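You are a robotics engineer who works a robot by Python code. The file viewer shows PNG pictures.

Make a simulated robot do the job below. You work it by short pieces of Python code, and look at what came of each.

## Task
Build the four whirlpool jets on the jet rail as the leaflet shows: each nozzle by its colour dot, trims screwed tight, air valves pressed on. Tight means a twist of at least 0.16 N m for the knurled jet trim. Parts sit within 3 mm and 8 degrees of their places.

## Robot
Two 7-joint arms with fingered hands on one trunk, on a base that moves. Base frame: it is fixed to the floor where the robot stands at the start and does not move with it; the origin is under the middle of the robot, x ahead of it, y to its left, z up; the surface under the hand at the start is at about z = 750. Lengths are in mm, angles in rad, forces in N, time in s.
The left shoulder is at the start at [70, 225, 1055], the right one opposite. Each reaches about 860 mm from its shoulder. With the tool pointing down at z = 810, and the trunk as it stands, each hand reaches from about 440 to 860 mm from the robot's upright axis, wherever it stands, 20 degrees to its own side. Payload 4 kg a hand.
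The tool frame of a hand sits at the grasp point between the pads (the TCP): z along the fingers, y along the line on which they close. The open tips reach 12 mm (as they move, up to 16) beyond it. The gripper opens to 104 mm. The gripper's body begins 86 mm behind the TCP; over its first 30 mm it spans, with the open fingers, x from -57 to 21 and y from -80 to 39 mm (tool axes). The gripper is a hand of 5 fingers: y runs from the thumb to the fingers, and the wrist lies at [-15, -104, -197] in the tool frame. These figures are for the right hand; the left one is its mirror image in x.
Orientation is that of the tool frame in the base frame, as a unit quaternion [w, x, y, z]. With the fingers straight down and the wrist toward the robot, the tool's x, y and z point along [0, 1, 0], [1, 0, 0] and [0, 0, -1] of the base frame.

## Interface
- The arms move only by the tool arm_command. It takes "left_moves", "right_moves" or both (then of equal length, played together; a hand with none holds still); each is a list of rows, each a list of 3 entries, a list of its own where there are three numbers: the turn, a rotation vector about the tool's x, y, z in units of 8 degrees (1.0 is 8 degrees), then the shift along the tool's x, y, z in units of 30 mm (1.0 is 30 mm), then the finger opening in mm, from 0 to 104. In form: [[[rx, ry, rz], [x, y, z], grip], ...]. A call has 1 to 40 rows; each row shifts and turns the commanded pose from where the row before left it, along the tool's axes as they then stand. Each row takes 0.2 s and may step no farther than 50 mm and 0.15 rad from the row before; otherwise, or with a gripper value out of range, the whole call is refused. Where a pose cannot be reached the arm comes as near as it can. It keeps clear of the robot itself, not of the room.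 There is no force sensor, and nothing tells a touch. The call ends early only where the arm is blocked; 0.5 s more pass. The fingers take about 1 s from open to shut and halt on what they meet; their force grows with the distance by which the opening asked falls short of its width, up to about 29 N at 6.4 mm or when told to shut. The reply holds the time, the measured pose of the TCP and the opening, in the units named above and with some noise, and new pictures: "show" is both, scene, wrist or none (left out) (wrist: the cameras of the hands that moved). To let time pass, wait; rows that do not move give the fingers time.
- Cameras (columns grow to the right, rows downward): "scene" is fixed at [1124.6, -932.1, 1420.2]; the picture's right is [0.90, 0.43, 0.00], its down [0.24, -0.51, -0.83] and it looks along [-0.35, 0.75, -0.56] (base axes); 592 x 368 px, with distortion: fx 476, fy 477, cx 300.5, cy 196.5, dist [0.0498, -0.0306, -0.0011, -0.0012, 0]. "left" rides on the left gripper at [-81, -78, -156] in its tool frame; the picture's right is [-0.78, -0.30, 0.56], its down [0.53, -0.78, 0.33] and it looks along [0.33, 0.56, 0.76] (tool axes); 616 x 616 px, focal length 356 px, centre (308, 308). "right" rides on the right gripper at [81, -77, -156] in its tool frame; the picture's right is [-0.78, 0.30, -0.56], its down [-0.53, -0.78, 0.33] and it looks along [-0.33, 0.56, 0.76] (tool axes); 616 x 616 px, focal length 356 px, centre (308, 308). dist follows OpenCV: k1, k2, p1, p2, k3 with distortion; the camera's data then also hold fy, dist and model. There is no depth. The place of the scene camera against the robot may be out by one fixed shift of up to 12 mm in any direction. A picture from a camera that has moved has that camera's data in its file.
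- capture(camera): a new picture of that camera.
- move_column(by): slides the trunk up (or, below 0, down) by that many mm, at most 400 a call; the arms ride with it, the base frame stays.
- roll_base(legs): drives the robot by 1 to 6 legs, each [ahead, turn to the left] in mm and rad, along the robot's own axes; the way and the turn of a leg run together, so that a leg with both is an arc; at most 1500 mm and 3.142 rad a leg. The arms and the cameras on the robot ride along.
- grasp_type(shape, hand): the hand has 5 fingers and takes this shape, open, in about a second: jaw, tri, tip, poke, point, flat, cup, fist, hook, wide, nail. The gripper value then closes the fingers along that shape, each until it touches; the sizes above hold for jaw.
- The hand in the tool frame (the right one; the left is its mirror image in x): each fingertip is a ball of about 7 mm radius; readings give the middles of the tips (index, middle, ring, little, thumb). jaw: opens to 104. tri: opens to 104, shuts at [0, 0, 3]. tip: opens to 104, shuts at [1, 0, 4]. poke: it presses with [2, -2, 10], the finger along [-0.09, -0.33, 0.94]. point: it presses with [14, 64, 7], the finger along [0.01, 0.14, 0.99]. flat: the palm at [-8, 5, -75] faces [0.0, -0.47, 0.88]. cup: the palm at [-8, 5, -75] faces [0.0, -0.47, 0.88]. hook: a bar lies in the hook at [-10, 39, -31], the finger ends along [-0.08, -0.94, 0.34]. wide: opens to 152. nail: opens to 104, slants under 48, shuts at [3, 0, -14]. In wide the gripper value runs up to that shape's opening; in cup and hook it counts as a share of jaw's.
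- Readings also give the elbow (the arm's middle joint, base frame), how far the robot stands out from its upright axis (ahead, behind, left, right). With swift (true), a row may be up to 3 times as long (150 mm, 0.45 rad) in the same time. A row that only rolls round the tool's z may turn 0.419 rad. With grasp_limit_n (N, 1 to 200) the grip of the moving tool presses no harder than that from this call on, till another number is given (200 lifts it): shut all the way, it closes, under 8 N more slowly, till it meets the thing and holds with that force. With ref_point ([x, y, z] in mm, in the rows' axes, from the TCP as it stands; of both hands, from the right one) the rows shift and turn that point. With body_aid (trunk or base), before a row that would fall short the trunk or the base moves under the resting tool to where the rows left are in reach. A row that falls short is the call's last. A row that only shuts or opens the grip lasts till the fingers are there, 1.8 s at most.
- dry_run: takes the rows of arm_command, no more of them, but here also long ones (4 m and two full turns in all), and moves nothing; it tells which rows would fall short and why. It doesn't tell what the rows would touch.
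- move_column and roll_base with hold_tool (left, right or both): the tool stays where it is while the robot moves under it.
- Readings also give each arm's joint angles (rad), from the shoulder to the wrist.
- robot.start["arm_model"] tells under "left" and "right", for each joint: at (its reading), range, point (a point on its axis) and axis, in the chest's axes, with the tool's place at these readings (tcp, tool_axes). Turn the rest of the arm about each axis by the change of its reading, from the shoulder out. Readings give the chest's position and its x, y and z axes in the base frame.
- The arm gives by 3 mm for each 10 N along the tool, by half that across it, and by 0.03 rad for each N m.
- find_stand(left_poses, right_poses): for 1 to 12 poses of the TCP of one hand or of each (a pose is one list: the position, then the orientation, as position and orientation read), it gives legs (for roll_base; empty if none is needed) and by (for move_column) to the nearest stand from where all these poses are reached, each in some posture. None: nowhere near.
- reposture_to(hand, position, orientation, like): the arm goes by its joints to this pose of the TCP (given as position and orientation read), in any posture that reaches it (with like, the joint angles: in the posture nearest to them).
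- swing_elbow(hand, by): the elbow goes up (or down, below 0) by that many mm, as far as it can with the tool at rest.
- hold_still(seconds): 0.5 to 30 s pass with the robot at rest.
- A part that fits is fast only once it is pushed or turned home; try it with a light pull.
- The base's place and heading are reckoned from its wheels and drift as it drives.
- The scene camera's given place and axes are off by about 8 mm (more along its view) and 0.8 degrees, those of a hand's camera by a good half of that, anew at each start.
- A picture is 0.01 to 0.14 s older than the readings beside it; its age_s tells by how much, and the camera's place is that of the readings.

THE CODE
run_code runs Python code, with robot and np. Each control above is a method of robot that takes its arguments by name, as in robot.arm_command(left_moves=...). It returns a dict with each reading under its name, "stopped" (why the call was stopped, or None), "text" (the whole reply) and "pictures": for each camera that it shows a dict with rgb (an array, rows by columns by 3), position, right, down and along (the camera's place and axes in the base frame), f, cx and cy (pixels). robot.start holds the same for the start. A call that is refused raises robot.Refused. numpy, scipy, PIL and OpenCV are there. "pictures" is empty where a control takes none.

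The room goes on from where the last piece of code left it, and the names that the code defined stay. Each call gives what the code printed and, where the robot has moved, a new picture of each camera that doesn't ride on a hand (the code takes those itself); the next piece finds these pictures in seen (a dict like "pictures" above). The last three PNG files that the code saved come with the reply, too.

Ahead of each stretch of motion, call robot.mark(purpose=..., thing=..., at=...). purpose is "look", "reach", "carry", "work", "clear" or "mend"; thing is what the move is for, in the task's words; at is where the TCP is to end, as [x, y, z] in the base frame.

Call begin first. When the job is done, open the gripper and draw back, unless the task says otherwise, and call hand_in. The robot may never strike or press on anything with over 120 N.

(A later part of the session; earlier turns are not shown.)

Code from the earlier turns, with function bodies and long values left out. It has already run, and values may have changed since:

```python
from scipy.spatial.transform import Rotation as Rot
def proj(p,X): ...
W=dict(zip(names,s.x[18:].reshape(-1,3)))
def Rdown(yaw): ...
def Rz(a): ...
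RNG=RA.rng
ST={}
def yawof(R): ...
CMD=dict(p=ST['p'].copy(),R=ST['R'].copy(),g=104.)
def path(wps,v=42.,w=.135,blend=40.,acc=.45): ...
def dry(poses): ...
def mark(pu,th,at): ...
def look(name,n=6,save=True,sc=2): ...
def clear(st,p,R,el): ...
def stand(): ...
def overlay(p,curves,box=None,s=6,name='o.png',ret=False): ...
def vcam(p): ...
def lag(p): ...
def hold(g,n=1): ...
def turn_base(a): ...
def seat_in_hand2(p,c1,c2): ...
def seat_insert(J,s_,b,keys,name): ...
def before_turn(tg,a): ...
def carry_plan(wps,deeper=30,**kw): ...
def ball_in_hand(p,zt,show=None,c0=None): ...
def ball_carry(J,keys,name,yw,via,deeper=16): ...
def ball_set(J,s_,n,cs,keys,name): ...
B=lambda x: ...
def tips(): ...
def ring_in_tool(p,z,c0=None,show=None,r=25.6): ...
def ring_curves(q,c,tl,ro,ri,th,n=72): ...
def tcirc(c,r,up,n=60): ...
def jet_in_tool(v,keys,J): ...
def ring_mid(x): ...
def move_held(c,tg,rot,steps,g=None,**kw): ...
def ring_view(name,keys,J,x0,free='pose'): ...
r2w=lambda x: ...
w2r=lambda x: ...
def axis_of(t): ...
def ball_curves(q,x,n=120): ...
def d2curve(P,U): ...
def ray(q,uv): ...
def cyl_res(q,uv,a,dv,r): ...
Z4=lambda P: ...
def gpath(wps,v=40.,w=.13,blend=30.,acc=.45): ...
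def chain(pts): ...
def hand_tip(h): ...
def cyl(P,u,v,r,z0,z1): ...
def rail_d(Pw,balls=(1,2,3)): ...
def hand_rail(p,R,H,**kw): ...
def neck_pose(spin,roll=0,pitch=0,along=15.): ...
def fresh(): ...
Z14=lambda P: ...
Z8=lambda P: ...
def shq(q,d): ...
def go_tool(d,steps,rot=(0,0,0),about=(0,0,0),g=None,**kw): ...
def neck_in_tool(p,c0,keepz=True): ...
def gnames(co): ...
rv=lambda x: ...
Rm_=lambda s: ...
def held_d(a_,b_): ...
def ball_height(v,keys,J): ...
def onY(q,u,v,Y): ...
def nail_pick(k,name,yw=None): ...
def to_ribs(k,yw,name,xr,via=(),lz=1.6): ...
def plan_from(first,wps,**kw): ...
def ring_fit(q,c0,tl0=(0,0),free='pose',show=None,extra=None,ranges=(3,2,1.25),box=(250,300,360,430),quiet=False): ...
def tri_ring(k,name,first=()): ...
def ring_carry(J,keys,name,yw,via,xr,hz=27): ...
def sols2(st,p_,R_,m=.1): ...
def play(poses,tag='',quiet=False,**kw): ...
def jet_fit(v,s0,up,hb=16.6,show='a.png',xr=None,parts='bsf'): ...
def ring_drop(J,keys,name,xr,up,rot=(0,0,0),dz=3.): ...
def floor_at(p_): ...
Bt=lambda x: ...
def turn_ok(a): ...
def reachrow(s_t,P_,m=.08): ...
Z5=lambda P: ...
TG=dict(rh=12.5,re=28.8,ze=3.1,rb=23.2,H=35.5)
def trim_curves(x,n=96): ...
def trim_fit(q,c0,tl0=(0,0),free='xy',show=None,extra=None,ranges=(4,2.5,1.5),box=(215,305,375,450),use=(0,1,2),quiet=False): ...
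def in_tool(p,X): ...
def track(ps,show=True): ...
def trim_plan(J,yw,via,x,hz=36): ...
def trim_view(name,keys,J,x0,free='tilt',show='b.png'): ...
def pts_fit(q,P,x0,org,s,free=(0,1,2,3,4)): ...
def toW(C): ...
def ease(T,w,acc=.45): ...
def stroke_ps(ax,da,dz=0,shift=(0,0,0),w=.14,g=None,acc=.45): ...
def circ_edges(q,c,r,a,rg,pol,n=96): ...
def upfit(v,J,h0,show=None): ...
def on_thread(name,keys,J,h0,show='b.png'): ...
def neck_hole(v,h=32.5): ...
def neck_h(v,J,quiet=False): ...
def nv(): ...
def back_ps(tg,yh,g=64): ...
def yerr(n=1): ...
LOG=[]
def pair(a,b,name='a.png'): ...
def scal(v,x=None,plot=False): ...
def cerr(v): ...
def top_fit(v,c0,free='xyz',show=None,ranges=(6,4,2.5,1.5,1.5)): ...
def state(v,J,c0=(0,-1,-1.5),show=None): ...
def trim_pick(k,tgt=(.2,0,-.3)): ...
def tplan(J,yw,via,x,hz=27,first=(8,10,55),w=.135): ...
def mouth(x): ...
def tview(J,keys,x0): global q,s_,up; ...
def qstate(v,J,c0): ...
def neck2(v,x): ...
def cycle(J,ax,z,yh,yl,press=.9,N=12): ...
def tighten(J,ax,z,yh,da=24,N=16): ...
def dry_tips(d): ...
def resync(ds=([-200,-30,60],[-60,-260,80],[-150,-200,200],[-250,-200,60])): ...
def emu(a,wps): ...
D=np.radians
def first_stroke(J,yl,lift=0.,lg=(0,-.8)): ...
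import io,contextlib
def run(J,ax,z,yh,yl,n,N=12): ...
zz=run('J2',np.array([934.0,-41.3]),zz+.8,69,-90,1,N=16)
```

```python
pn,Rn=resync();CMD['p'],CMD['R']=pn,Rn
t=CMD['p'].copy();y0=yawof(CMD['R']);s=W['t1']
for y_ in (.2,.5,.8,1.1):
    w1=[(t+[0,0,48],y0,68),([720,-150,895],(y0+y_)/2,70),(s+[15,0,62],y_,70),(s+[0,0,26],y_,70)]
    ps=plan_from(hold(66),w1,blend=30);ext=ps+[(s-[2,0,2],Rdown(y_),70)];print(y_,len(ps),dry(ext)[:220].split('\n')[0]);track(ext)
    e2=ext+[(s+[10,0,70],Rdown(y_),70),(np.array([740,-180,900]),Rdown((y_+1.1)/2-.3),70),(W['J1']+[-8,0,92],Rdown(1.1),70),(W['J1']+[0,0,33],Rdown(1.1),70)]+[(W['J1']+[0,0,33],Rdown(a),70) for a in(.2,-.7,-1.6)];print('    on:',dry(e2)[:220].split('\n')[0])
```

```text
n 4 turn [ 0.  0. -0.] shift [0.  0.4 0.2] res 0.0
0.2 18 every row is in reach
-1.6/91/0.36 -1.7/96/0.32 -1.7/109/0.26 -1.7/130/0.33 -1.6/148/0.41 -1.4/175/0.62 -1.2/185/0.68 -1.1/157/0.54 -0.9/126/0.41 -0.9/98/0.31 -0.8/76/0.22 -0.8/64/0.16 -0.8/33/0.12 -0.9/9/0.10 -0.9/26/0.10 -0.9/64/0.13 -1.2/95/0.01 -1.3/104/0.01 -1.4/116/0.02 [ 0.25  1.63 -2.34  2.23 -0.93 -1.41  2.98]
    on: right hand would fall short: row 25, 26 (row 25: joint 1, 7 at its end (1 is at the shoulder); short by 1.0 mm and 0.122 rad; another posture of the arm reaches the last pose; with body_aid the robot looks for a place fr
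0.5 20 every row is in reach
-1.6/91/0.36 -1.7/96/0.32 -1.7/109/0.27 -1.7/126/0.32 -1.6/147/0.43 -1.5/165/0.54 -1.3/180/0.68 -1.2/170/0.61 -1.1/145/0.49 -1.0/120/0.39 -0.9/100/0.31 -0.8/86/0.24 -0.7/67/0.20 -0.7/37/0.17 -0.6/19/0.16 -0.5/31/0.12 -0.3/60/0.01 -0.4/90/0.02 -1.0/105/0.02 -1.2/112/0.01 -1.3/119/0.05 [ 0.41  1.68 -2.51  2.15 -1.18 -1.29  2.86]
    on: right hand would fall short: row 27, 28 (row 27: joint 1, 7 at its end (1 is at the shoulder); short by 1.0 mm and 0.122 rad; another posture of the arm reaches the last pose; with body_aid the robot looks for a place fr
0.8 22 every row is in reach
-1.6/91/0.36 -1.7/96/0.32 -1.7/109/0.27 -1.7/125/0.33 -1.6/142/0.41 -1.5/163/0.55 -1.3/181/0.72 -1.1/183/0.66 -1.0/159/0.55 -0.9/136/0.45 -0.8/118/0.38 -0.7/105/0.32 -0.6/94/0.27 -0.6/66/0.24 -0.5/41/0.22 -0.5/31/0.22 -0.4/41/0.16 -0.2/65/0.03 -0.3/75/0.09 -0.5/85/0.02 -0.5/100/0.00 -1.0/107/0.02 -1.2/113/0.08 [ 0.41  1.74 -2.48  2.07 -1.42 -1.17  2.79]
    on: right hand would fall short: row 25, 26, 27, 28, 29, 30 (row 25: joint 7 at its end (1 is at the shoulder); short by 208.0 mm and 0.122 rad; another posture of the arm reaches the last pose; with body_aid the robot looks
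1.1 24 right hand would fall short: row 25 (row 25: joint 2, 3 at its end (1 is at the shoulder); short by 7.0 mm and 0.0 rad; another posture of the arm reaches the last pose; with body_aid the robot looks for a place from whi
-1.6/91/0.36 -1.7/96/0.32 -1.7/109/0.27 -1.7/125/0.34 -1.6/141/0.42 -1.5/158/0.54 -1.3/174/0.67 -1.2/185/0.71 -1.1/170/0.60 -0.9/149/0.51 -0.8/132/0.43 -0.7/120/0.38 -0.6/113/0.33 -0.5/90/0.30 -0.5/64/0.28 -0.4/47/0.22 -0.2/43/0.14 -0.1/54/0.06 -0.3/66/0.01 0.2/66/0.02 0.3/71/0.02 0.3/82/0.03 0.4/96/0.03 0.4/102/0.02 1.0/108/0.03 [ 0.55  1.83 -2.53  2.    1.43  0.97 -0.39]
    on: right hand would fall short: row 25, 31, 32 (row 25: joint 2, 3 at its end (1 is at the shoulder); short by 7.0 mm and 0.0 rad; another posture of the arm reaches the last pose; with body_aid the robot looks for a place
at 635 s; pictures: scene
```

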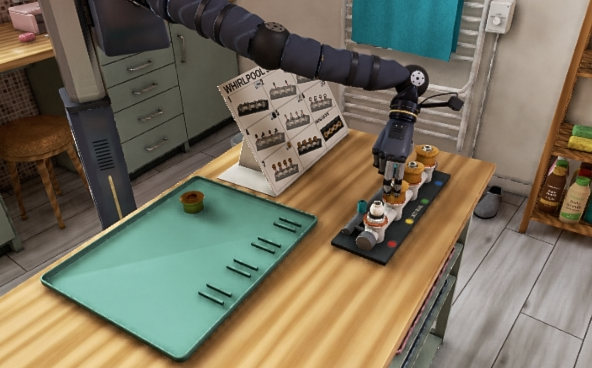

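```python
def track2(ps,st,q_,show=True):
    o=[];mc=1e9;mm=1e9
    for a_,b_,c_ in ps:
        Qs,Es=sols2(st,a_,b_,0.)
        if not len(Qs): o.append('none');continue
        i=np.linalg.norm(Qs-q_,axis=1).argmin();q_=Qs[i];o.append('%.1f/%.0f/%.2f'%(q_[5],clear(st,a_,b_,Es[i]),np.minimum(q_-RNG[:,0],RNG[:,1]-q_).min()))
    if show: print(' '.join(o),q_.round(2))
    return q_
bx=np.r_[ST['r']['robot x, y, heading'][:2],0]
def virt(a,y_,yj,yl,show=True):
    st=stand();st=(st[0],st[1],st[2]+a,st[3]);keep=dict(CMD)
    p1=Rz(a)@(keep['p']+[0,0,48]-bx)+bx;CMD['p'],CMD['R'],CMD['g']=p1,Rz(a)@keep['R'],70;y1=yawof(CMD['R'])
    A=path([([640,-300,880],(y1+2*y_)/3,70),(s+[12,-10,62],y_,70),(s+[0,0,26],y_,70)],blend=30);A+=[(s-[2,0,2],Rdown(y_),70)]
    CMD['p'],CMD['R']=s.copy(),Rdown(y_)
    B=path([(s+[10,-8,62],y_,70),([640,-270,890],y_-.2,70),([850,-190,910],(y_+yj)/2-.2,70),(W['J1']+[-8,0,92],yj,70),(W['J1']+[0,0,33],yj,70)],blend=30)
    C=[(W['J1']+[0,0,33],Rdown(y),70) for y in np.linspace(yj,yl,6)[1:]];CMD.update(keep)
    if show:
        q_=track2(A,st,np.array(ST['r']['right_joint angles']));q_=track2(B,st,q_);track2(C,st,q_)
    al=[(keep['p']+[0,0,48],keep['R'],70)]+[(before_turn(p_,a),Rz(-a)@R_,g) for p_,R_,g in A[1::2]+A[-1:]+B[1::2]+B[-1:]+C]
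    print('  dry',len(al),dry(al)[:200].split('\n')[0])
for a,y_,yj,yl in ((-.46,.5,D(52),D(-70)),(-.36,.6,D(58),D(-78)),(-.36,.9,D(58),D(-78)),(-.26,.8,D(64),D(-88))):
    print('heading %.2f pick yaw %.1f'%(.96+a,y_));virt(a,y_,yj,yl)
```

```text
heading 0.50 pick yaw 0.5
-1.7/196/0.26 -1.7/210/0.30 -1.6/223/0.37 -1.6/232/0.43 -1.5/239/0.51 -1.4/243/0.25 -1.4/227/0.27 -1.4/213/0.28 -1.3/201/0.29 -1.3/193/0.29 -1.2/185/0.30 -1.1/164/0.35 -1.0/144/0.37 -0.9/125/0.33 -0.8/107/0.27 -0.7/96/0.23 -0.6/94/0.19 -0.5/102/0.15 -0.4/113/0.12 -0.4/109/0.13 -0.4/112/0.06 -0.5/119/0.02 [ 1.38  1.97 -2.54  2.29 -0.43 -0.45  1.62]
-0.4/114/0.18 -0.4/108/0.12 -0.3/112/0.17 -0.3/111/0.25 -0.2/120/0.34 -0.2/136/0.45 -0.1/145/0.55 -0.1/155/0.59 0.0/171/0.49 0.2/192/0.33 0.4/217/0.21 0.5/227/0.11 0.7/216/0.00 1.0/176/0.68 1.0/151/0.55 1.0/138/0.44 [ 1.09  0.87 -1.06  0.47 -1.25  0.99  2.05]
0.7/168/0.11 -0.8/170/1.02 -1.0/155/0.98 -1.3/127/0.72 -1.4/94/0.52 [ 1.17  0.62 -1.16  0.55  0.61 -1.45  1.72]
  dry 27 every row is in reach
heading 0.60 pick yaw 0.6
-1.7/168/0.26 -1.7/185/0.30 -1.6/200/0.38 -1.6/211/0.45 -1.4/222/0.57 -1.2/228/0.76 -1.0/213/0.67 -0.9/200/0.61 -0.8/192/0.57 -0.7/187/0.52 -0.6/175/0.46 -0.6/157/0.42 -0.5/142/0.38 -0.5/126/0.34 -0.5/112/0.30 -0.5/104/0.25 -0.4/105/0.22 -0.4/113/0.19 -0.4/111/0.16 -0.5/108/0.17 -0.5/110/0.19 -0.6/117/0.26 [ 0.75  1.87 -2.19  2.26 -0.99 -0.59  2.28]
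-0.5/112/0.22 -0.4/106/0.16 -0.3/109/0.21 -0.2/122/0.29 -0.1/130/0.38 -0.0/144/0.46 1.0/152/0.01 1.0/161/0.01 1.0/176/0.02 0.9/196/0.05 0.6/219/0.08 0.6/216/0.17 0.7/207/0.31 0.8/189/0.46 0.9/164/0.56 0.9/150/0.45 [ 1.32  1.02 -1.97  0.49 -0.38  0.93  1.77]
0.4/187/0.12 -0.4/190/0.23 -0.7/183/0.21 -1.0/167/0.22 -1.3/132/0.31 [ 1.47  0.72 -2.26  0.6   1.52 -1.29  1.96]
  dry 27 every row is in reach
heading 0.60 pick yaw 0.9
-1.7/168/0.27 -1.7/184/0.31 -1.6/199/0.39 -1.5/210/0.46 -1.5/219/0.55 -1.3/228/0.69 -1.2/220/0.79 -1.0/209/0.70 -0.9/201/0.63 -0.8/196/0.57 -0.7/187/0.52 -0.6/170/0.48 -0.5/157/0.45 -0.4/147/0.43 -0.4/139/0.41 -0.3/131/0.38 -0.2/127/0.35 -0.2/128/0.32 -0.1/129/0.30 -0.0/115/0.27 0.0/106/0.25 0.0/104/0.25 -0.0/105/0.25 -0.0/111/0.09 [ 1.37  2.15 -2.48  2.18  0.5  -0.04  0.38]
-0.0/107/0.20 0.1/103/0.25 0.2/103/0.29 0.2/114/0.37 0.3/134/0.45 0.3/159/0.46 0.3/172/0.48 0.4/178/0.49 0.4/185/0.49 0.4/198/0.48 0.5/216/0.45 0.6/224/0.31 0.7/211/0.11 1.1/163/0.75 1.1/142/0.55 1.1/131/0.45 [ 0.99  0.99 -0.92  0.49 -1.23  1.07  1.93]
0.7/164/0.21 -0.7/169/1.10 -1.0/154/0.96 -1.4/124/0.65 -1.5/92/0.47 [ 1.12  0.75 -1.09  0.6   0.62 -1.54  1.83]
  dry 28 every row is in reach
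heading 0.70 pick yaw 0.8
-1.7/143/0.26 -1.7/160/0.31 -1.6/178/0.39 -1.5/193/0.49 -1.4/204/0.59 -1.3/213/0.71 -1.2/203/0.74 -1.1/191/0.65 -0.9/184/0.58 -0.8/182/0.52 -0.7/171/0.48 -0.6/156/0.45 -0.5/147/0.40 -0.4/139/0.35 -0.3/130/0.30 -0.2/122/0.27 -0.2/121/0.23 -0.1/126/0.20 -0.0/118/0.20 0.0/107/0.18 0.0/105/0.18 -0.1/107/0.15 -0.1/113/0.03 [ 1.31  2.25 -2.53  2.18 -1.29 -0.12  2.21]
-0.1/109/0.12 0.1/104/0.16 0.2/105/0.14 0.2/118/0.17 0.3/140/0.22 0.3/163/0.28 0.4/168/0.37 0.4/173/0.48 0.5/184/0.50 0.6/201/0.51 0.6/214/0.55 0.7/204/0.72 0.8/191/0.90 1.0/172/0.74 1.0/149/0.52 1.1/137/0.41 [ 1.15  1.14 -1.63  0.44 -0.55  1.05  1.68]
0.5/174/0.46 -0.6/178/0.76 -0.9/168/0.75 -1.3/147/0.76 -1.5/113/0.52 [ 1.29  0.88 -1.71  0.56  1.17 -1.49  2.03]
  dry 27 every row is in reach
at 635 s; pictures: scene
```

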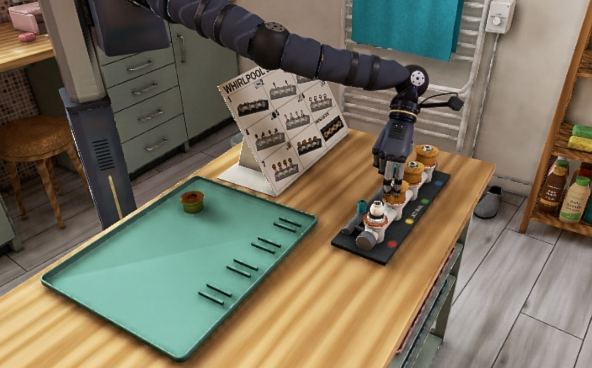

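```python
def virt(a,y_,ym,yj,yl,show=True):
    st=stand();st=(st[0],st[1],st[2]+a,st[3]);keep=dict(CMD)
    p1=Rz(a)@(keep['p']+[0,0,48]-bx)+bx;CMD['p'],CMD['R'],CMD['g']=p1,Rz(a)@keep['R'],70;y1=yawof(CMD['R'])
    A=path([([650,-300,880],(y1+2*y_)/3,70),(s+[12,-10,62],y_,70),(s+[0,0,26],y_,70)],blend=30);A+=[(s-[2,0,2],Rdown(y_),70)]
    CMD['p'],CMD['R']=s.copy(),Rdown(y_)
    B=path([(s+[10,-8,62],y_,70),([650,-250,890],ym,70),([860,-170,910],ym+.15,70),(W['J1']+[-8,0,92],yj,70),(W['J1']+[0,0,33],yj,70)],blend=30)
    C=[(W['J1']+[0,0,33],Rdown(y),70) for y in np.linspace(yj,yl,6)[1:]];CMD.update(keep)
    if show:
        q_=track2(A,st,np.array(ST['r']['right_joint angles']));q_=track2(B,st,q_);track2(C,st,q_)
    al=[(keep['p']+[0,0,48],keep['R'],70)]+[(before_turn(p_,a),Rz(-a)@R_,g) for p_,R_,g in A[1::2]+A[-1:]+B[1::2]+B[-1:]+C]
    print('  dry',len(al),dry(al)[:200].split('\n')[0])
for a,y_,ym,yj,yl in ((-.46,.1,-.2,D(52),D(-70)),(-.36,.15,-.15,D(58),D(-80)),(-.36,.35,-.15,D(58),D(-80)),(-.24,.35,-.1,D(65),D(-93))):
    print('heading %.2f pick yaw %.2f'%(.96+a,y_));virt(a,y_,ym,yj,yl)
```

```text
heading 0.50 pick yaw 0.10
-1.7/196/0.26 -1.7/211/0.29 -1.7/224/0.35 -1.6/233/0.42 -1.5/240/0.49 -1.4/232/0.58 -1.3/213/0.68 -1.2/197/0.63 -1.1/184/0.55 -1.0/174/0.47 -0.9/160/0.40 -0.9/129/0.31 -0.8/96/0.22 -0.8/71/0.15 -0.8/62/0.08 -0.8/72/0.03 -0.9/88/0.03 -1.0/94/0.06 -1.0/106/0.14 [ 0.4   1.68 -1.77  2.37 -0.49 -1.    2.25]
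-1.0/96/0.09 -0.9/82/0.03 -0.8/62/0.05 -0.7/57/0.12 -0.7/74/0.21 -0.7/102/0.31 -0.7/124/0.41 -0.8/145/0.52 -0.8/171/0.64 -0.9/198/0.78 -1.0/211/0.93 -1.0/205/1.01 -1.0/200/1.05 -0.9/195/1.08 -0.9/187/1.06 -1.0/177/1.02 -1.0/166/0.94 -1.1/150/0.76 -1.1/130/0.55 -1.1/122/0.44 [ 0.99  0.8  -0.56  0.47  1.46 -1.09 -1.08]
-0.9/141/0.85 -0.9/140/1.02 -1.2/121/0.85 -1.4/92/0.63 -1.5/67/0.51 [ 1.05  0.54 -0.63  0.55  0.16 -1.5   1.59]
  dry 27 every row is in reach
heading 0.60 pick yaw 0.15
-1.7/168/0.26 -1.7/185/0.30 -1.6/201/0.37 -1.5/214/0.46 -1.5/223/0.55 -1.4/219/0.62 -1.3/201/0.70 -1.2/188/0.60 -1.1/178/0.52 -1.0/172/0.45 -0.9/154/0.38 -0.8/126/0.30 -0.8/95/0.22 -0.7/73/0.15 -0.7/67/0.09 -0.7/78/0.05 -0.7/93/0.05 -0.8/99/0.08 -0.9/111/0.03 [ 1.12  1.86 -2.53  2.36 -0.6  -0.89  2.2 ]
-0.8/101/0.11 -0.7/87/0.04 -0.7/67/0.07 -0.6/61/0.13 -0.6/78/0.21 -0.6/105/0.31 -0.7/126/0.41 -0.7/147/0.51 -0.7/173/0.63 -0.8/202/0.77 -0.8/219/0.92 -0.8/212/1.02 -0.7/207/1.11 -0.8/200/1.18 -0.8/193/1.19 -0.9/182/1.08 -1.0/169/0.95 -1.1/153/0.78 -1.1/133/0.56 -1.1/123/0.45 [ 0.92  0.96 -0.66  0.49  1.7  -1.12 -1.2 ]
-0.8/155/0.92 -0.8/156/1.11 -1.1/135/0.86 -1.4/102/0.57 -1.6/75/0.43 [ 1.05  0.68 -0.76  0.55  0.34 -1.58  1.77]
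  dry 27 every row is in reach
heading 0.60 pick yaw 0.35
-1.7/168/0.26 -1.7/185/0.30 -1.6/201/0.37 -1.5/213/0.47 -1.4/222/0.56 -1.3/223/0.70 -1.2/207/0.72 -1.1/194/0.63 -0.9/185/0.55 -0.8/180/0.48 -0.7/164/0.42 -0.7/142/0.37 -0.6/117/0.30 -0.6/95/0.24 -0.6/83/0.18 -0.6/85/0.13 -0.6/99/0.10 -0.7/112/0.10 -0.8/115/0.13 -0.9/122/0.20 [ 0.49  1.78 -2.    2.32 -0.8  -0.85  2.36]
-0.8/117/0.15 -0.7/108/0.09 -0.6/84/0.10 -0.6/70/0.16 -0.6/80/0.23 -0.5/105/0.31 -0.5/126/0.41 -0.4/147/0.45 -0.4/173/0.43 -0.3/202/0.36 -0.1/230/0.29 -0.0/228/0.32 0.1/225/0.29 0.3/222/0.26 0.4/218/0.20 0.5/213/0.12 0.7/204/0.03 1.0/160/0.78 1.1/139/0.56 1.1/128/0.45 [ 0.96  0.98 -0.81  0.49 -1.31  1.09  1.93]
0.7/160/0.19 -0.8/167/1.11 -1.1/150/0.93 -1.4/120/0.63 -1.6/86/0.46 [ 1.11  0.72 -1.01  0.55  0.55 -1.55  1.82]
  dry 28 every row is in reach
heading 0.72 pick yaw 0.35
-1.7/139/0.26 -1.7/157/0.30 -1.6/178/0.40 -1.5/193/0.51 -1.4/201/0.56 -1.4/205/0.62 -1.3/192/0.67 -1.2/180/0.59 -1.1/174/0.52 -1.0/173/0.45 -0.9/158/0.37 -0.7/140/0.30 -0.6/117/0.24 -0.6/95/0.18 -0.5/85/0.12 -0.4/87/0.07 -0.3/101/0.04 -0.3/112/0.00 -0.4/115/0.02 -0.8/122/0.01 [ 1.01  1.97 -2.56  2.29 -0.91 -0.77  2.36]
-0.7/117/0.12 -0.6/109/0.12 -0.5/86/0.13 -0.5/73/0.17 -0.5/79/0.23 -0.5/102/0.31 -0.4/122/0.39 -0.4/142/0.47 -0.3/165/0.49 -0.3/192/0.50 -0.2/220/0.46 -0.0/218/0.47 0.1/216/0.45 0.2/214/0.45 0.4/211/0.44 0.5/207/0.36 0.6/202/0.25 0.8/194/0.12 1.1/151/0.74 1.2/129/0.51 1.2/118/0.40 [ 0.83  1.1  -0.68  0.43 -1.24  1.19  1.76]
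0.7/161/0.33 -0.7/168/1.18 -1.1/146/0.91 -1.5/110/0.54 -1.6/83/0.38 [ 1.07  0.81 -0.9   0.46  0.56 -1.63  1.95]
  dry 28 every row is in reach
at 635 s; pictures: scene
```

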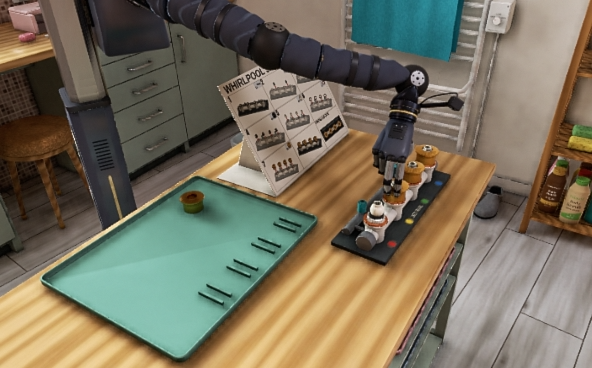

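```python
ps=plan_from(hold(56)+hold(68),[(t+[0,0,30],y0+.05,70),(t+[-25,-10,52],y0+.45,70)],blend=15);assert dry(ps).startswith('every')
mark('clear','knurled jet trim',ps[-1][0]);play(ps)
assert turn_ok(-.36)
mark('reach','knurled jet trim',W['t1']+[0,0,26]);turn_base(-.36)
pn,Rn=resync(([-100,-30,60],[-60,-160,40],[-150,-100,100],[-200,0,60]))
```

```text
t=637.5 p [908.3 -53.3 902.1] err [-0.7 -2.4  0.4] [-0.2  0.1 -0. ] yaw -64 g 68.9 elbow [ 622. -158. 1178.] q [ 0.81  1.42 -1.04  1.26  0.93 -1.56  1.97] clr 131 cz 1215 
leaflet clearance in the turn [131. 140. 153. 168. 185. 203.]
base [100.3, 49.4, 0.61]
 t=639.4 p [ 823.1 -326.7  901.7] err [ 0.  -0.9 -0.5] [-0.   0.2  0. ] yaw -84 g 68.9 elbow [ 517. -327. 1173.] q [ 0.81  1.41 -1.04  1.25  0.93 -1.57  1.97] clr 200 cz 1215 
n 4 turn [-0.16  0.2   0.01] shift [ 1.5  0.5 -0.1] res 0.37
at 639 s; pictures: scene
```

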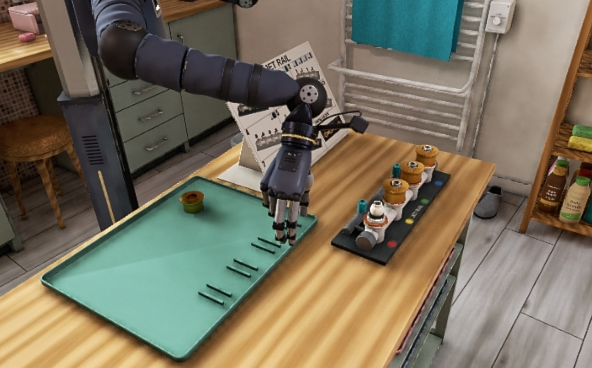

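```python
CMD['p'],CMD['R']=pn,Rn;y1=yawof(CMD['R']);y_=.25
w1=[([640,-305,880],-.35,70),(s+[12,-14,62],y_,70),(s+[0,0,26],y_,70)]
ps=gpath([(a,Rdown(b),c) for a,b,c in w1],blend=30,w=.135);ext=ps+[(s-[3,0,2],Rdown(y_),70)];txt=dry(ext);print(len(ps),txt[:100]);track(ext);assert txt.startswith('every')
mark('reach','knurled jet trim',s+[0,0,26]);play(ps)
v=nv();p=look(v,save=False);x=trim_fit(vcam(p),in_tool(p,s),ranges=(8,6,4,2.5,1.5),show='b.png',box=(180,310,340,460));print(in_tool(p,s),lag(p))
```

```text
15 every row is in reach
right fingertips at the last pose, as now bent (base frame): [[517.0, -175.0, 
-1.5/207/0.48 -1.4/219/0.59 -1.4/225/0.64 -1.3/220/0.66 -1.2/205/0.65 -1.1/194/0.56 -1.0/186/0.48 -0.9/163/0.42 -0.8/140/0.36 -0.7/113/0.28 -0.6/91/0.20 -0.6/84/0.13 -0.5/95/0.08 -0.5/105/0.08 -0.6/109/0.00 -0.8/122/0.02 [ 1.16  1.92 -2.55  2.34 -0.66 -0.78  2.14]
 t=642.8 p [ 481.9 -194.   814.8] err [-0.2  0.5  0. ] [-0.1 -0.1 -0.2] yaw 14 g 68.9 elbow [ 386. -406. 1271.] q [ 0.93  1.95 -2.32  2.41 -0.64 -0.78  2.16] clr 109 cz 1218 
trim top [  0.94   1.43 -25.68] tilt deg [0. 0.] n [56, 90, 36] e 0.31
[ -0.24  -0.31 -25.68] [ 0.1   0.37 -0.32]
at 643 s; pictures: scene, b.png
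```

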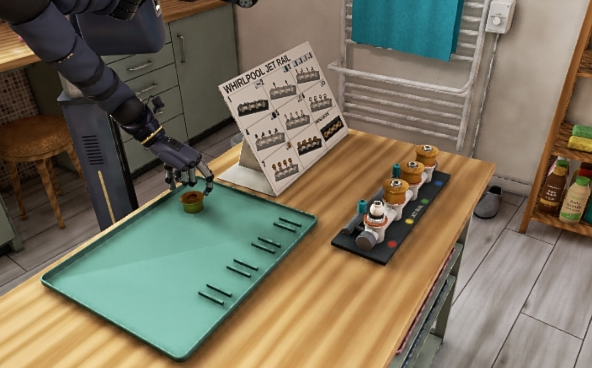

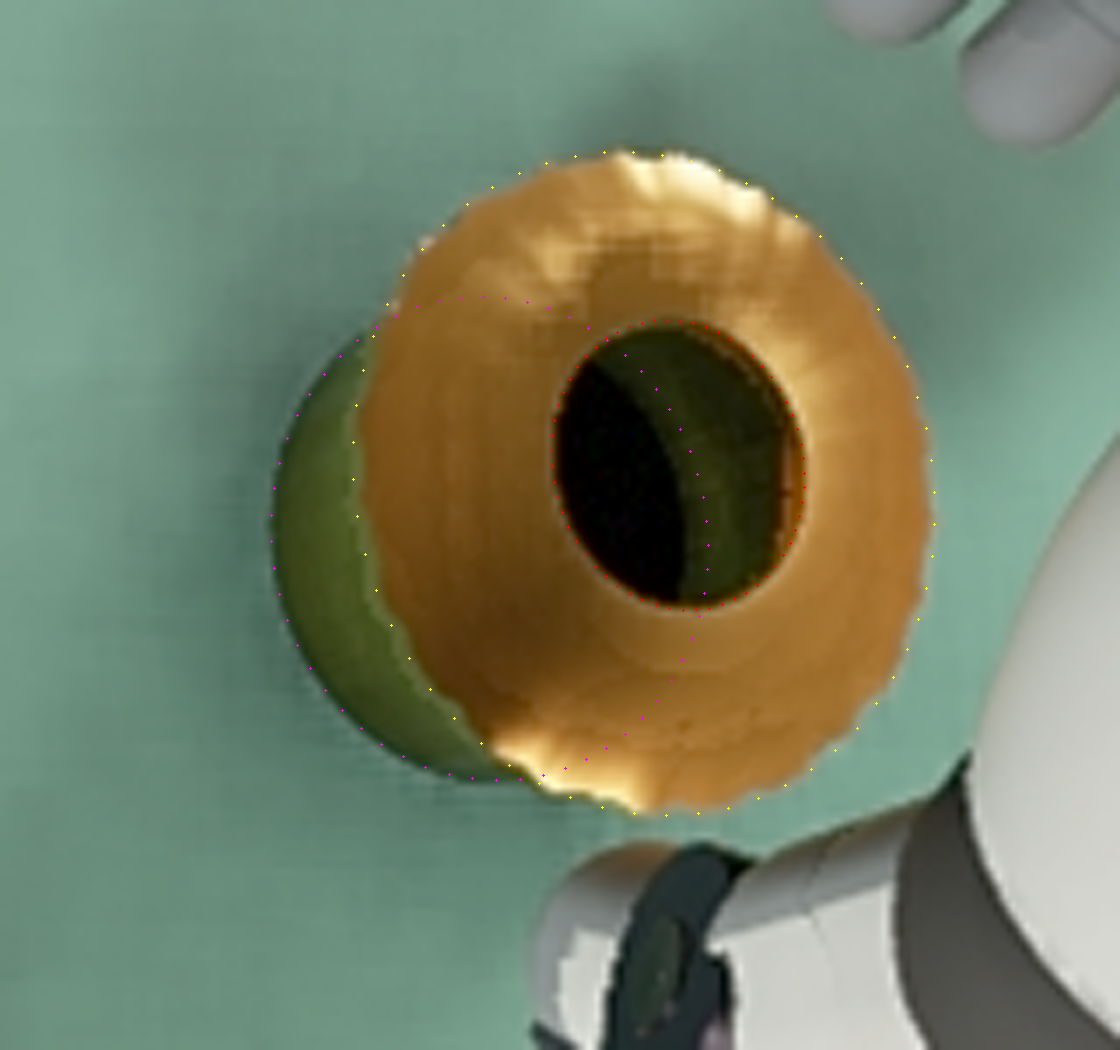

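```python
xt=trim_pick('t1',(.3,0,-.4))
for yw in (D(56),D(59)):
    ps,ext,txt=tplan('J1',yw,[([650,-255,890],-.2,0),([870,-165,910],-.05,0)],xt,first=(10,-10,62));print(round(yw,2),len(ps),txt)
    pe,Re,_=ext[-1];print(dry(ext+[(pe,Rdown(a),0) for a in np.linspace(yw,D(-81),6)[1:]]).split('\n')[0][:200]);track(ext)
```

```text
trim top [  0.94   1.43 -25.68] tilt deg [0. 0.] n [56, 90, 36] e 0.31
trim top [ 0.17 -0.71 -1.32] tilt deg [0. 0.] n [55, 73, 39] e 0.32
z by reading -1.05 lag [-0.01  1.5   0.33]
[ 31.4   7.8  -4.2  32.3  -8.8  -3.7 -33.2   0.3  -2.2] 49.0
trim top [ 1.09 -1.77 -2.75] tilt deg [1.  0.7] n [56, 60, 40] e 0.21
0.98 22 every row is in reach
every row is in reach
-0.8/112/0.14 -0.8/104/0.09 -0.7/87/0.06 -0.6/69/0.10 -0.6/68/0.16 -0.6/85/0.23 -0.6/110/0.32 -0.6/129/0.40 -0.6/147/0.49 -0.6/170/0.60 -0.7/194/0.71 -0.8/220/0.84 -0.8/211/0.97 -0.8/206/1.06 -0.8/200/1.13 -0.8/194/1.19 -0.9/187/1.16 -0.9/177/1.07 -1.0/165/0.96 -1.1/152/0.81 -1.2/139/0.67 -1.1/136/0.64 -1.1/128/0.59 -1.1/120/0.52 [ 0.83  0.96 -0.49  0.56  1.58 -1.11 -1.13]
1.03 23 every row is in reach
every row is in reach
-0.8/112/0.14 -0.8/104/0.09 -0.7/88/0.06 -0.6/70/0.10 -0.6/67/0.15 -0.6/82/0.22 -0.6/106/0.30 -0.6/125/0.38 -0.6/143/0.47 -0.6/163/0.57 -0.7/187/0.68 -0.8/212/0.79 -0.9/215/0.93 -0.8/206/1.03 -0.8/201/1.10 -0.8/195/1.17 -0.9/189/1.15 -0.9/181/1.10 -1.0/170/1.01 -1.1/158/0.91 -1.2/145/0.76 -1.2/134/0.61 -1.2/131/0.57 -1.2/123/0.51 -1.2/116/0.44 [ 0.88  0.93 -0.46  0.47  1.55 -1.16 -1.23]
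at 646 s; pictures: scene, a.png
```

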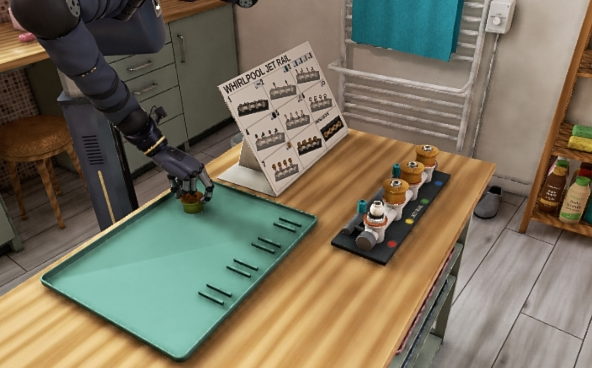

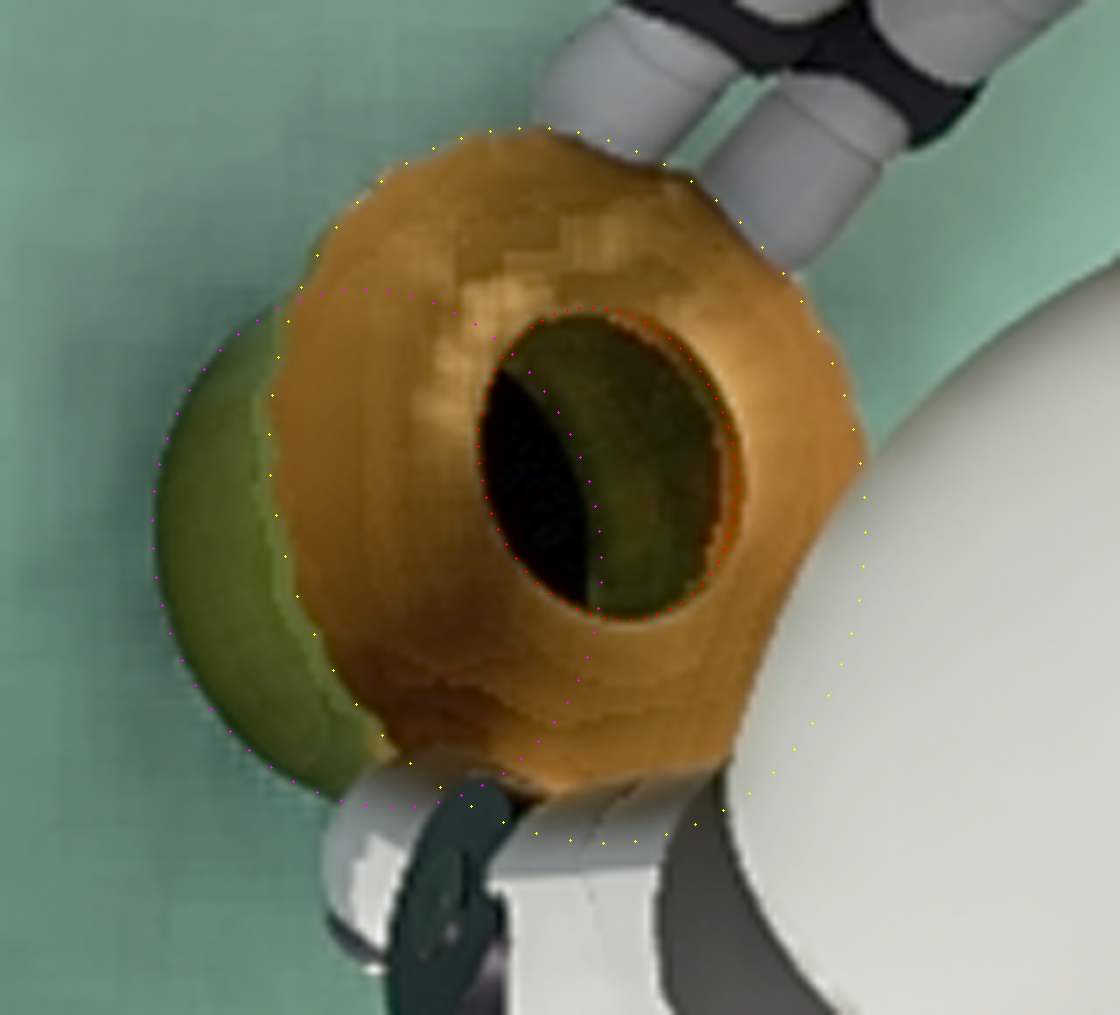

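```python
mark('carry','knurled jet trim',W['J1']+[0,0,65])
play([(CMD['p']+[0,0,z],CMD['R'],0) for z in(4,12)],quiet=True)
p2=look(nv(),save=False);x2=trim_fit(vcam(p2),xt[:3],xt[3:],free='pose',show='a.png');print(tips()[[0,1,4]].ravel(),ST['g'])
u0,u1=proj(vcam(p2),xt[:3])[0],proj(vcam(p2),x2[:3])[0];print(u1-u0);assert np.linalg.norm(u1-u0)<1.0 and ST['g']>46.5
xt=x2;keepJ=W['J1'].copy();W['J1']=keepJ+[.5,2,0]
ps,ext,txt=tplan('J1',D(58),[([650,-255,890],-.2,0),([870,-165,910],-.05,0)],xt,hz=28,first=(10,-10,52));W['J1']=keepJ;assert txt.startswith('every'),txt
play(ps)
v=nv();p=look(v,save=True);q=vcam(p);xt=trim_fit(q,xt[:3],xt[3:],free='pose');s_,up=jet_in_tool(v,'V1','J1');mouth(xt)
g=dict(q);g['rgb']=np.clip(255*(p['rgb']/255.)**.7,0,255).astype(np.uint8)
overlay(g,[np.vstack(trim_curves(xt,60)),tcirc(s_-9*up,25.25,up,90),tcirc(s_,19,up),tcirc(s_+33.5*up,9.4,up,36)],box=[200,305,370,450],s=7,name='b.png')
```

```text
trim top [ 1.49 -2.3  -3.94] tilt deg [1.6 0.7] n [37, 62, 40] e 0.29
[ 31.2   8.1  -4.5  32.3  -8.8  -3.7 -33.2   0.3  -2.2] 49.2
[-0.21  0.25]
 t=651.8 p [ 919.9 -134.6  887.9] err [ 0.3  1.5 -0.5] [ 0.3 -0.2  0.2] yaw 58 g 48.7 elbow [ 566. -232. 1107.] q [ 0.85  0.99 -0.44  0.64  1.53 -1.2  -1.09] clr 132 cz 1216 
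trim top [ 1.45 -2.57 -2.99] tilt deg [1.5 1.6] n [25, 53, 34] e 0.27
v228  V1(1.2,4.0 r4.41 e0.10)
pnp shift [-1.2  -3.82 -0.18] res px [-0.  0.]
J1 in tool [  1.42  -0.7  -66.74] up [ 0.01 -0.    1.  ]
    mouth 28.27 [-1.1  -0.93] lean [1.5 1.2]
at 652 s; pictures: scene, a.png, w.png, b.png
```

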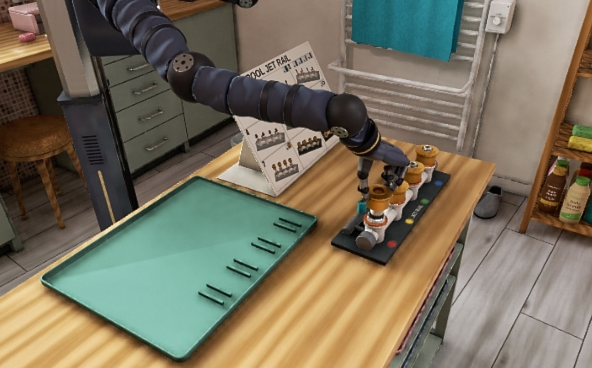

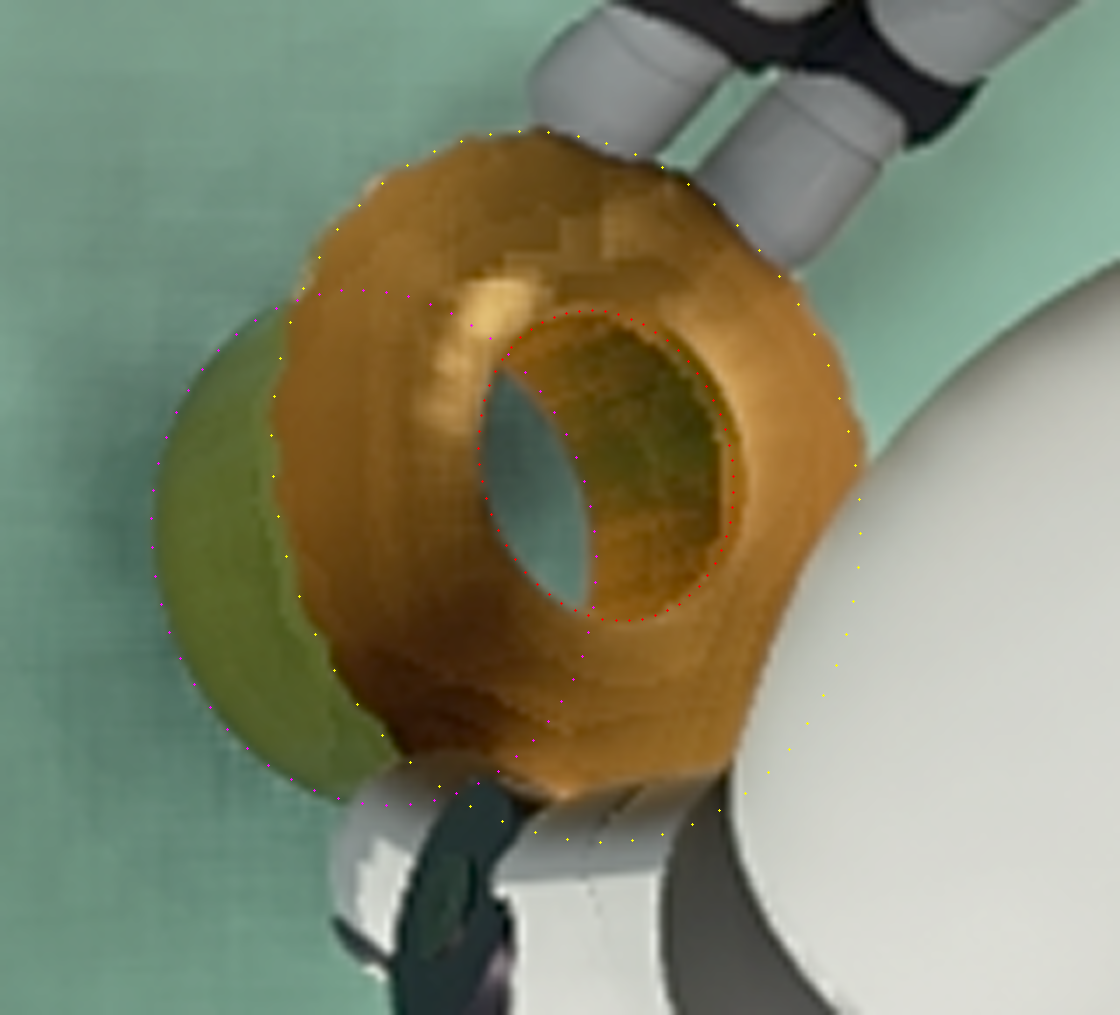

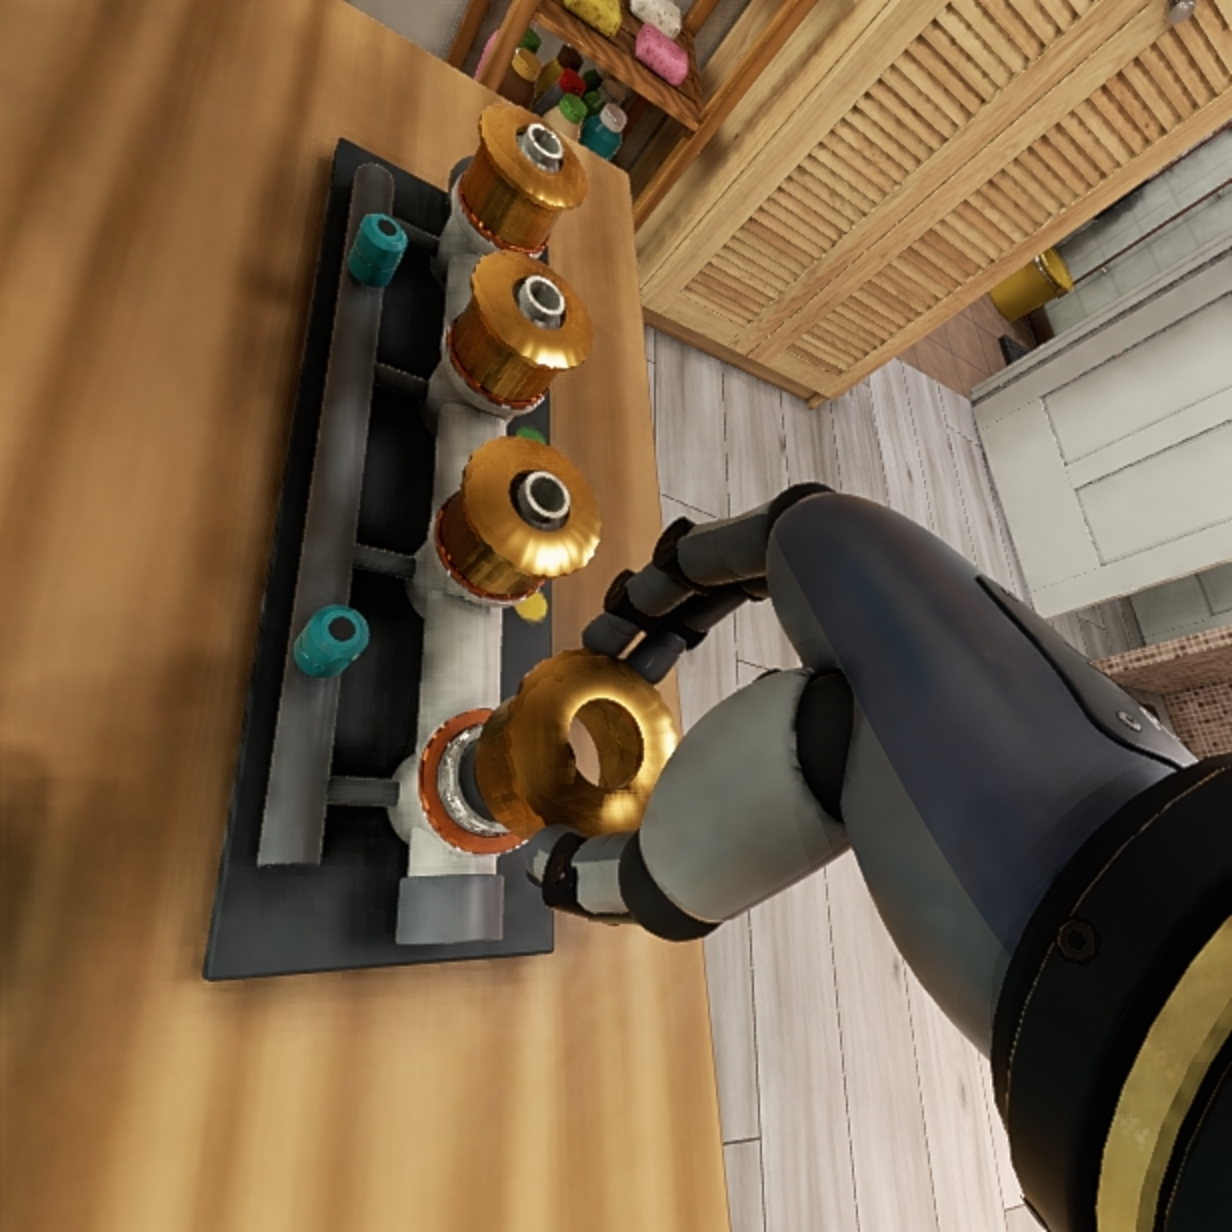

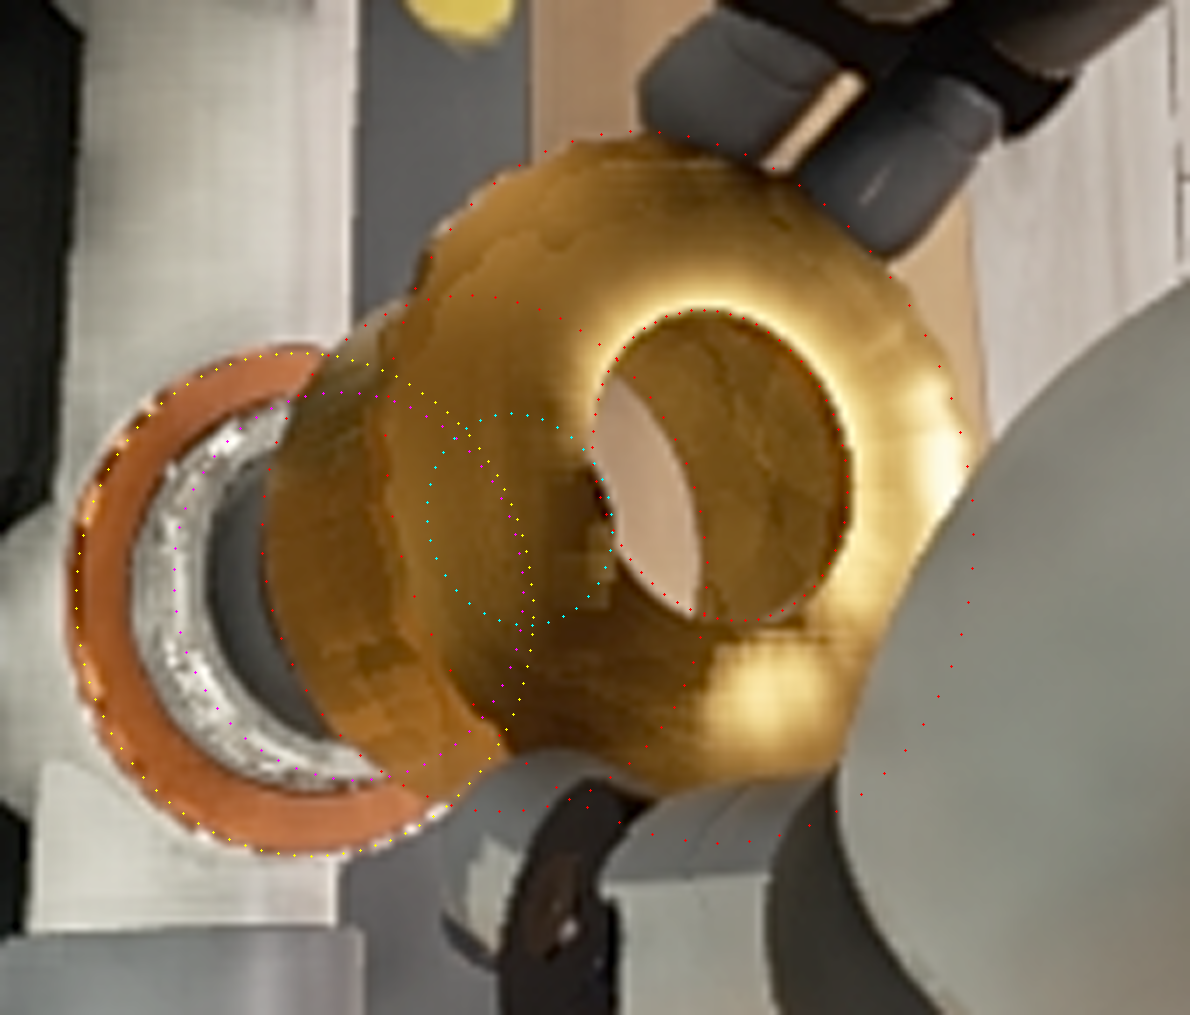

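```python
s_,up=jet_in_tool(v,'V1 V2','J1');mouth(xt)
b=xt[:3]-TG['H']*axis_of(xt[3:5])
mark('carry','knurled jet trim',CMD['p']-[0,0,25])
move_held(b,s_+3.0*up,np.radians([-1.2,-1.0,0]),((.12,.6),(.4,1),(.72,1),(.92,1),(1,1)))
xt=tview('J1','V1 V2',xt)
```

```text
v228  V1(1.2,4.0 r4.41 e0.10) V2(0.4,4.3 r4.21 e0.05)
pnp shift [-1.42 -3.65 -0.17] res px [-0.1  0.   0.1  0. ]
J1 in tool [  1.62  -0.72 -66.75] up [ 0.01 -0.    1.  ]
    mouth 28.28 [-1.31 -0.91] lean [1.5 1.2]
 t=653.2 p [ 918.9 -136.   863.8] err [ 0.5 -1.2  0.8] [0.  0.3 0.1] yaw 58 g 48.7 elbow [ 560. -227. 1088.] q [ 0.79  0.97 -0.42  0.63  1.55 -1.14 -1.13] clr 121 cz 1216 
v229  V1(0.9,2.8 r4.38 e0.10) V2(-0.4,2.1 r4.29 e0.09)
pnp shift [-1.44 -2.67  0.46] res px [-0.1  0.1  0.2 -0.1]
J1 in tool [  2.23  -1.11 -42.7 ] up [ 0.02 -0.02  1.  ]
lag [ 0.56 -1.49  0.08] [ 31.2   8.1  -4.5  31.9  -8.   -3.5 -33.2   0.3  -2.2]
trim top [ 0.95 -2.24 -2.14] tilt deg [1.  1.2] n [35, 49, 34] e 0.25
    mouth 5.05 [-2.13 -0.44] lean [0.1 0.3]
trim top [ 1.35 -2.57 -2.99] tilt deg [1.2 1.1] n [34, 50, 33] e 0.27
    mouth 4.21 [-1.66 -0.67] lean [0.3 0.2]
at 653 s; pictures: scene, b.png
```

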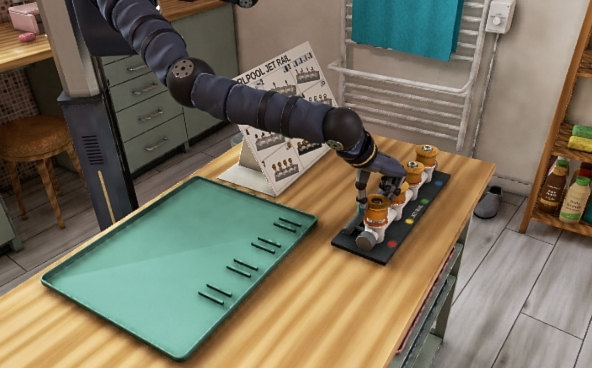

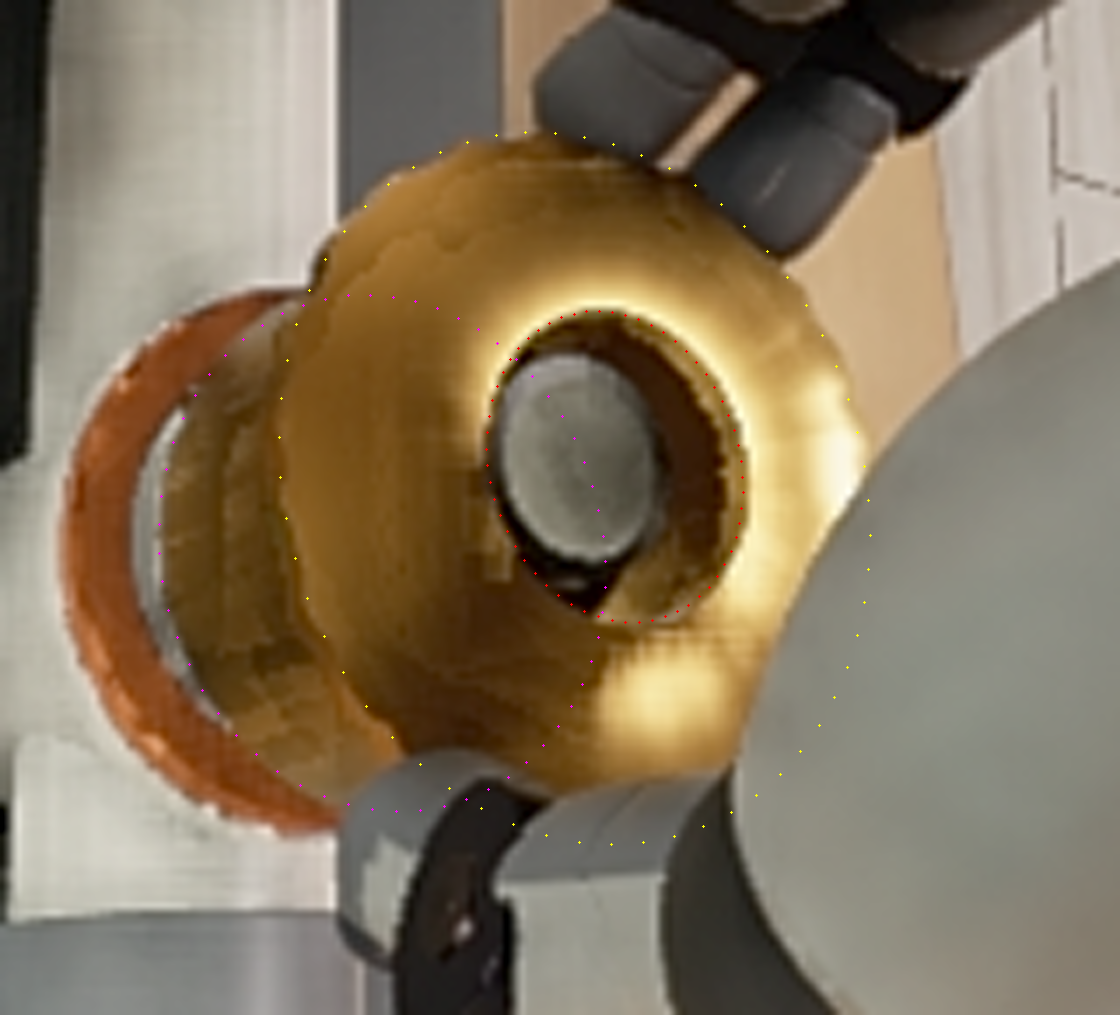

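```python
b=xt[:3]-TG['H']*axis_of(xt[3:5])
move_held(b,s_+[-.15,-.1,0]+1.3*up,np.radians([-.1,-.1,0]),((.25,.8),(.7,1),(1,1)))
xt=tview('J1','V1 V2',xt)
```

```text
t=654.2 p [ 919.  -132.6  860.1] err [ 0.4  0.6 -0. ] [-0.   0.4  0.1] yaw 58 g 47.8 elbow [ 561. -228. 1093.] q [ 0.79  0.97 -0.42  0.63  1.55 -1.13 -1.13] clr 123 cz 1216 
v230  V1(1.1,3.7 r4.40 e0.08) V2(0.0,3.0 r4.30 e0.07)
pnp shift [-1.51 -3.67  0.49] res px [-0.1  0.1  0.1 -0.1]
J1 in tool [  0.96  -2.4  -39.59] up [ 0.02 -0.02  1.  ]
lag [ 0.08 -0.35 -0.15] [ 31.2   8.1  -4.5  32.6  -9.   -4.1 -33.2   0.3  -2.2]
trim top [ 0.7  -1.99 -1.95] tilt deg [3.3 1.3] n [32, 46, 33] e 0.20
    mouth 2.16 [-1.11  2.47] lean [2.3 0.4]
trim top [ 1.15 -2.36 -2.99] tilt deg [3.4 1.5] n [33, 49, 34] e 0.28
    mouth 1.13 [-0.77  2.19] lean [2.5 0.6]
at 654 s; pictures: scene, b.png
```

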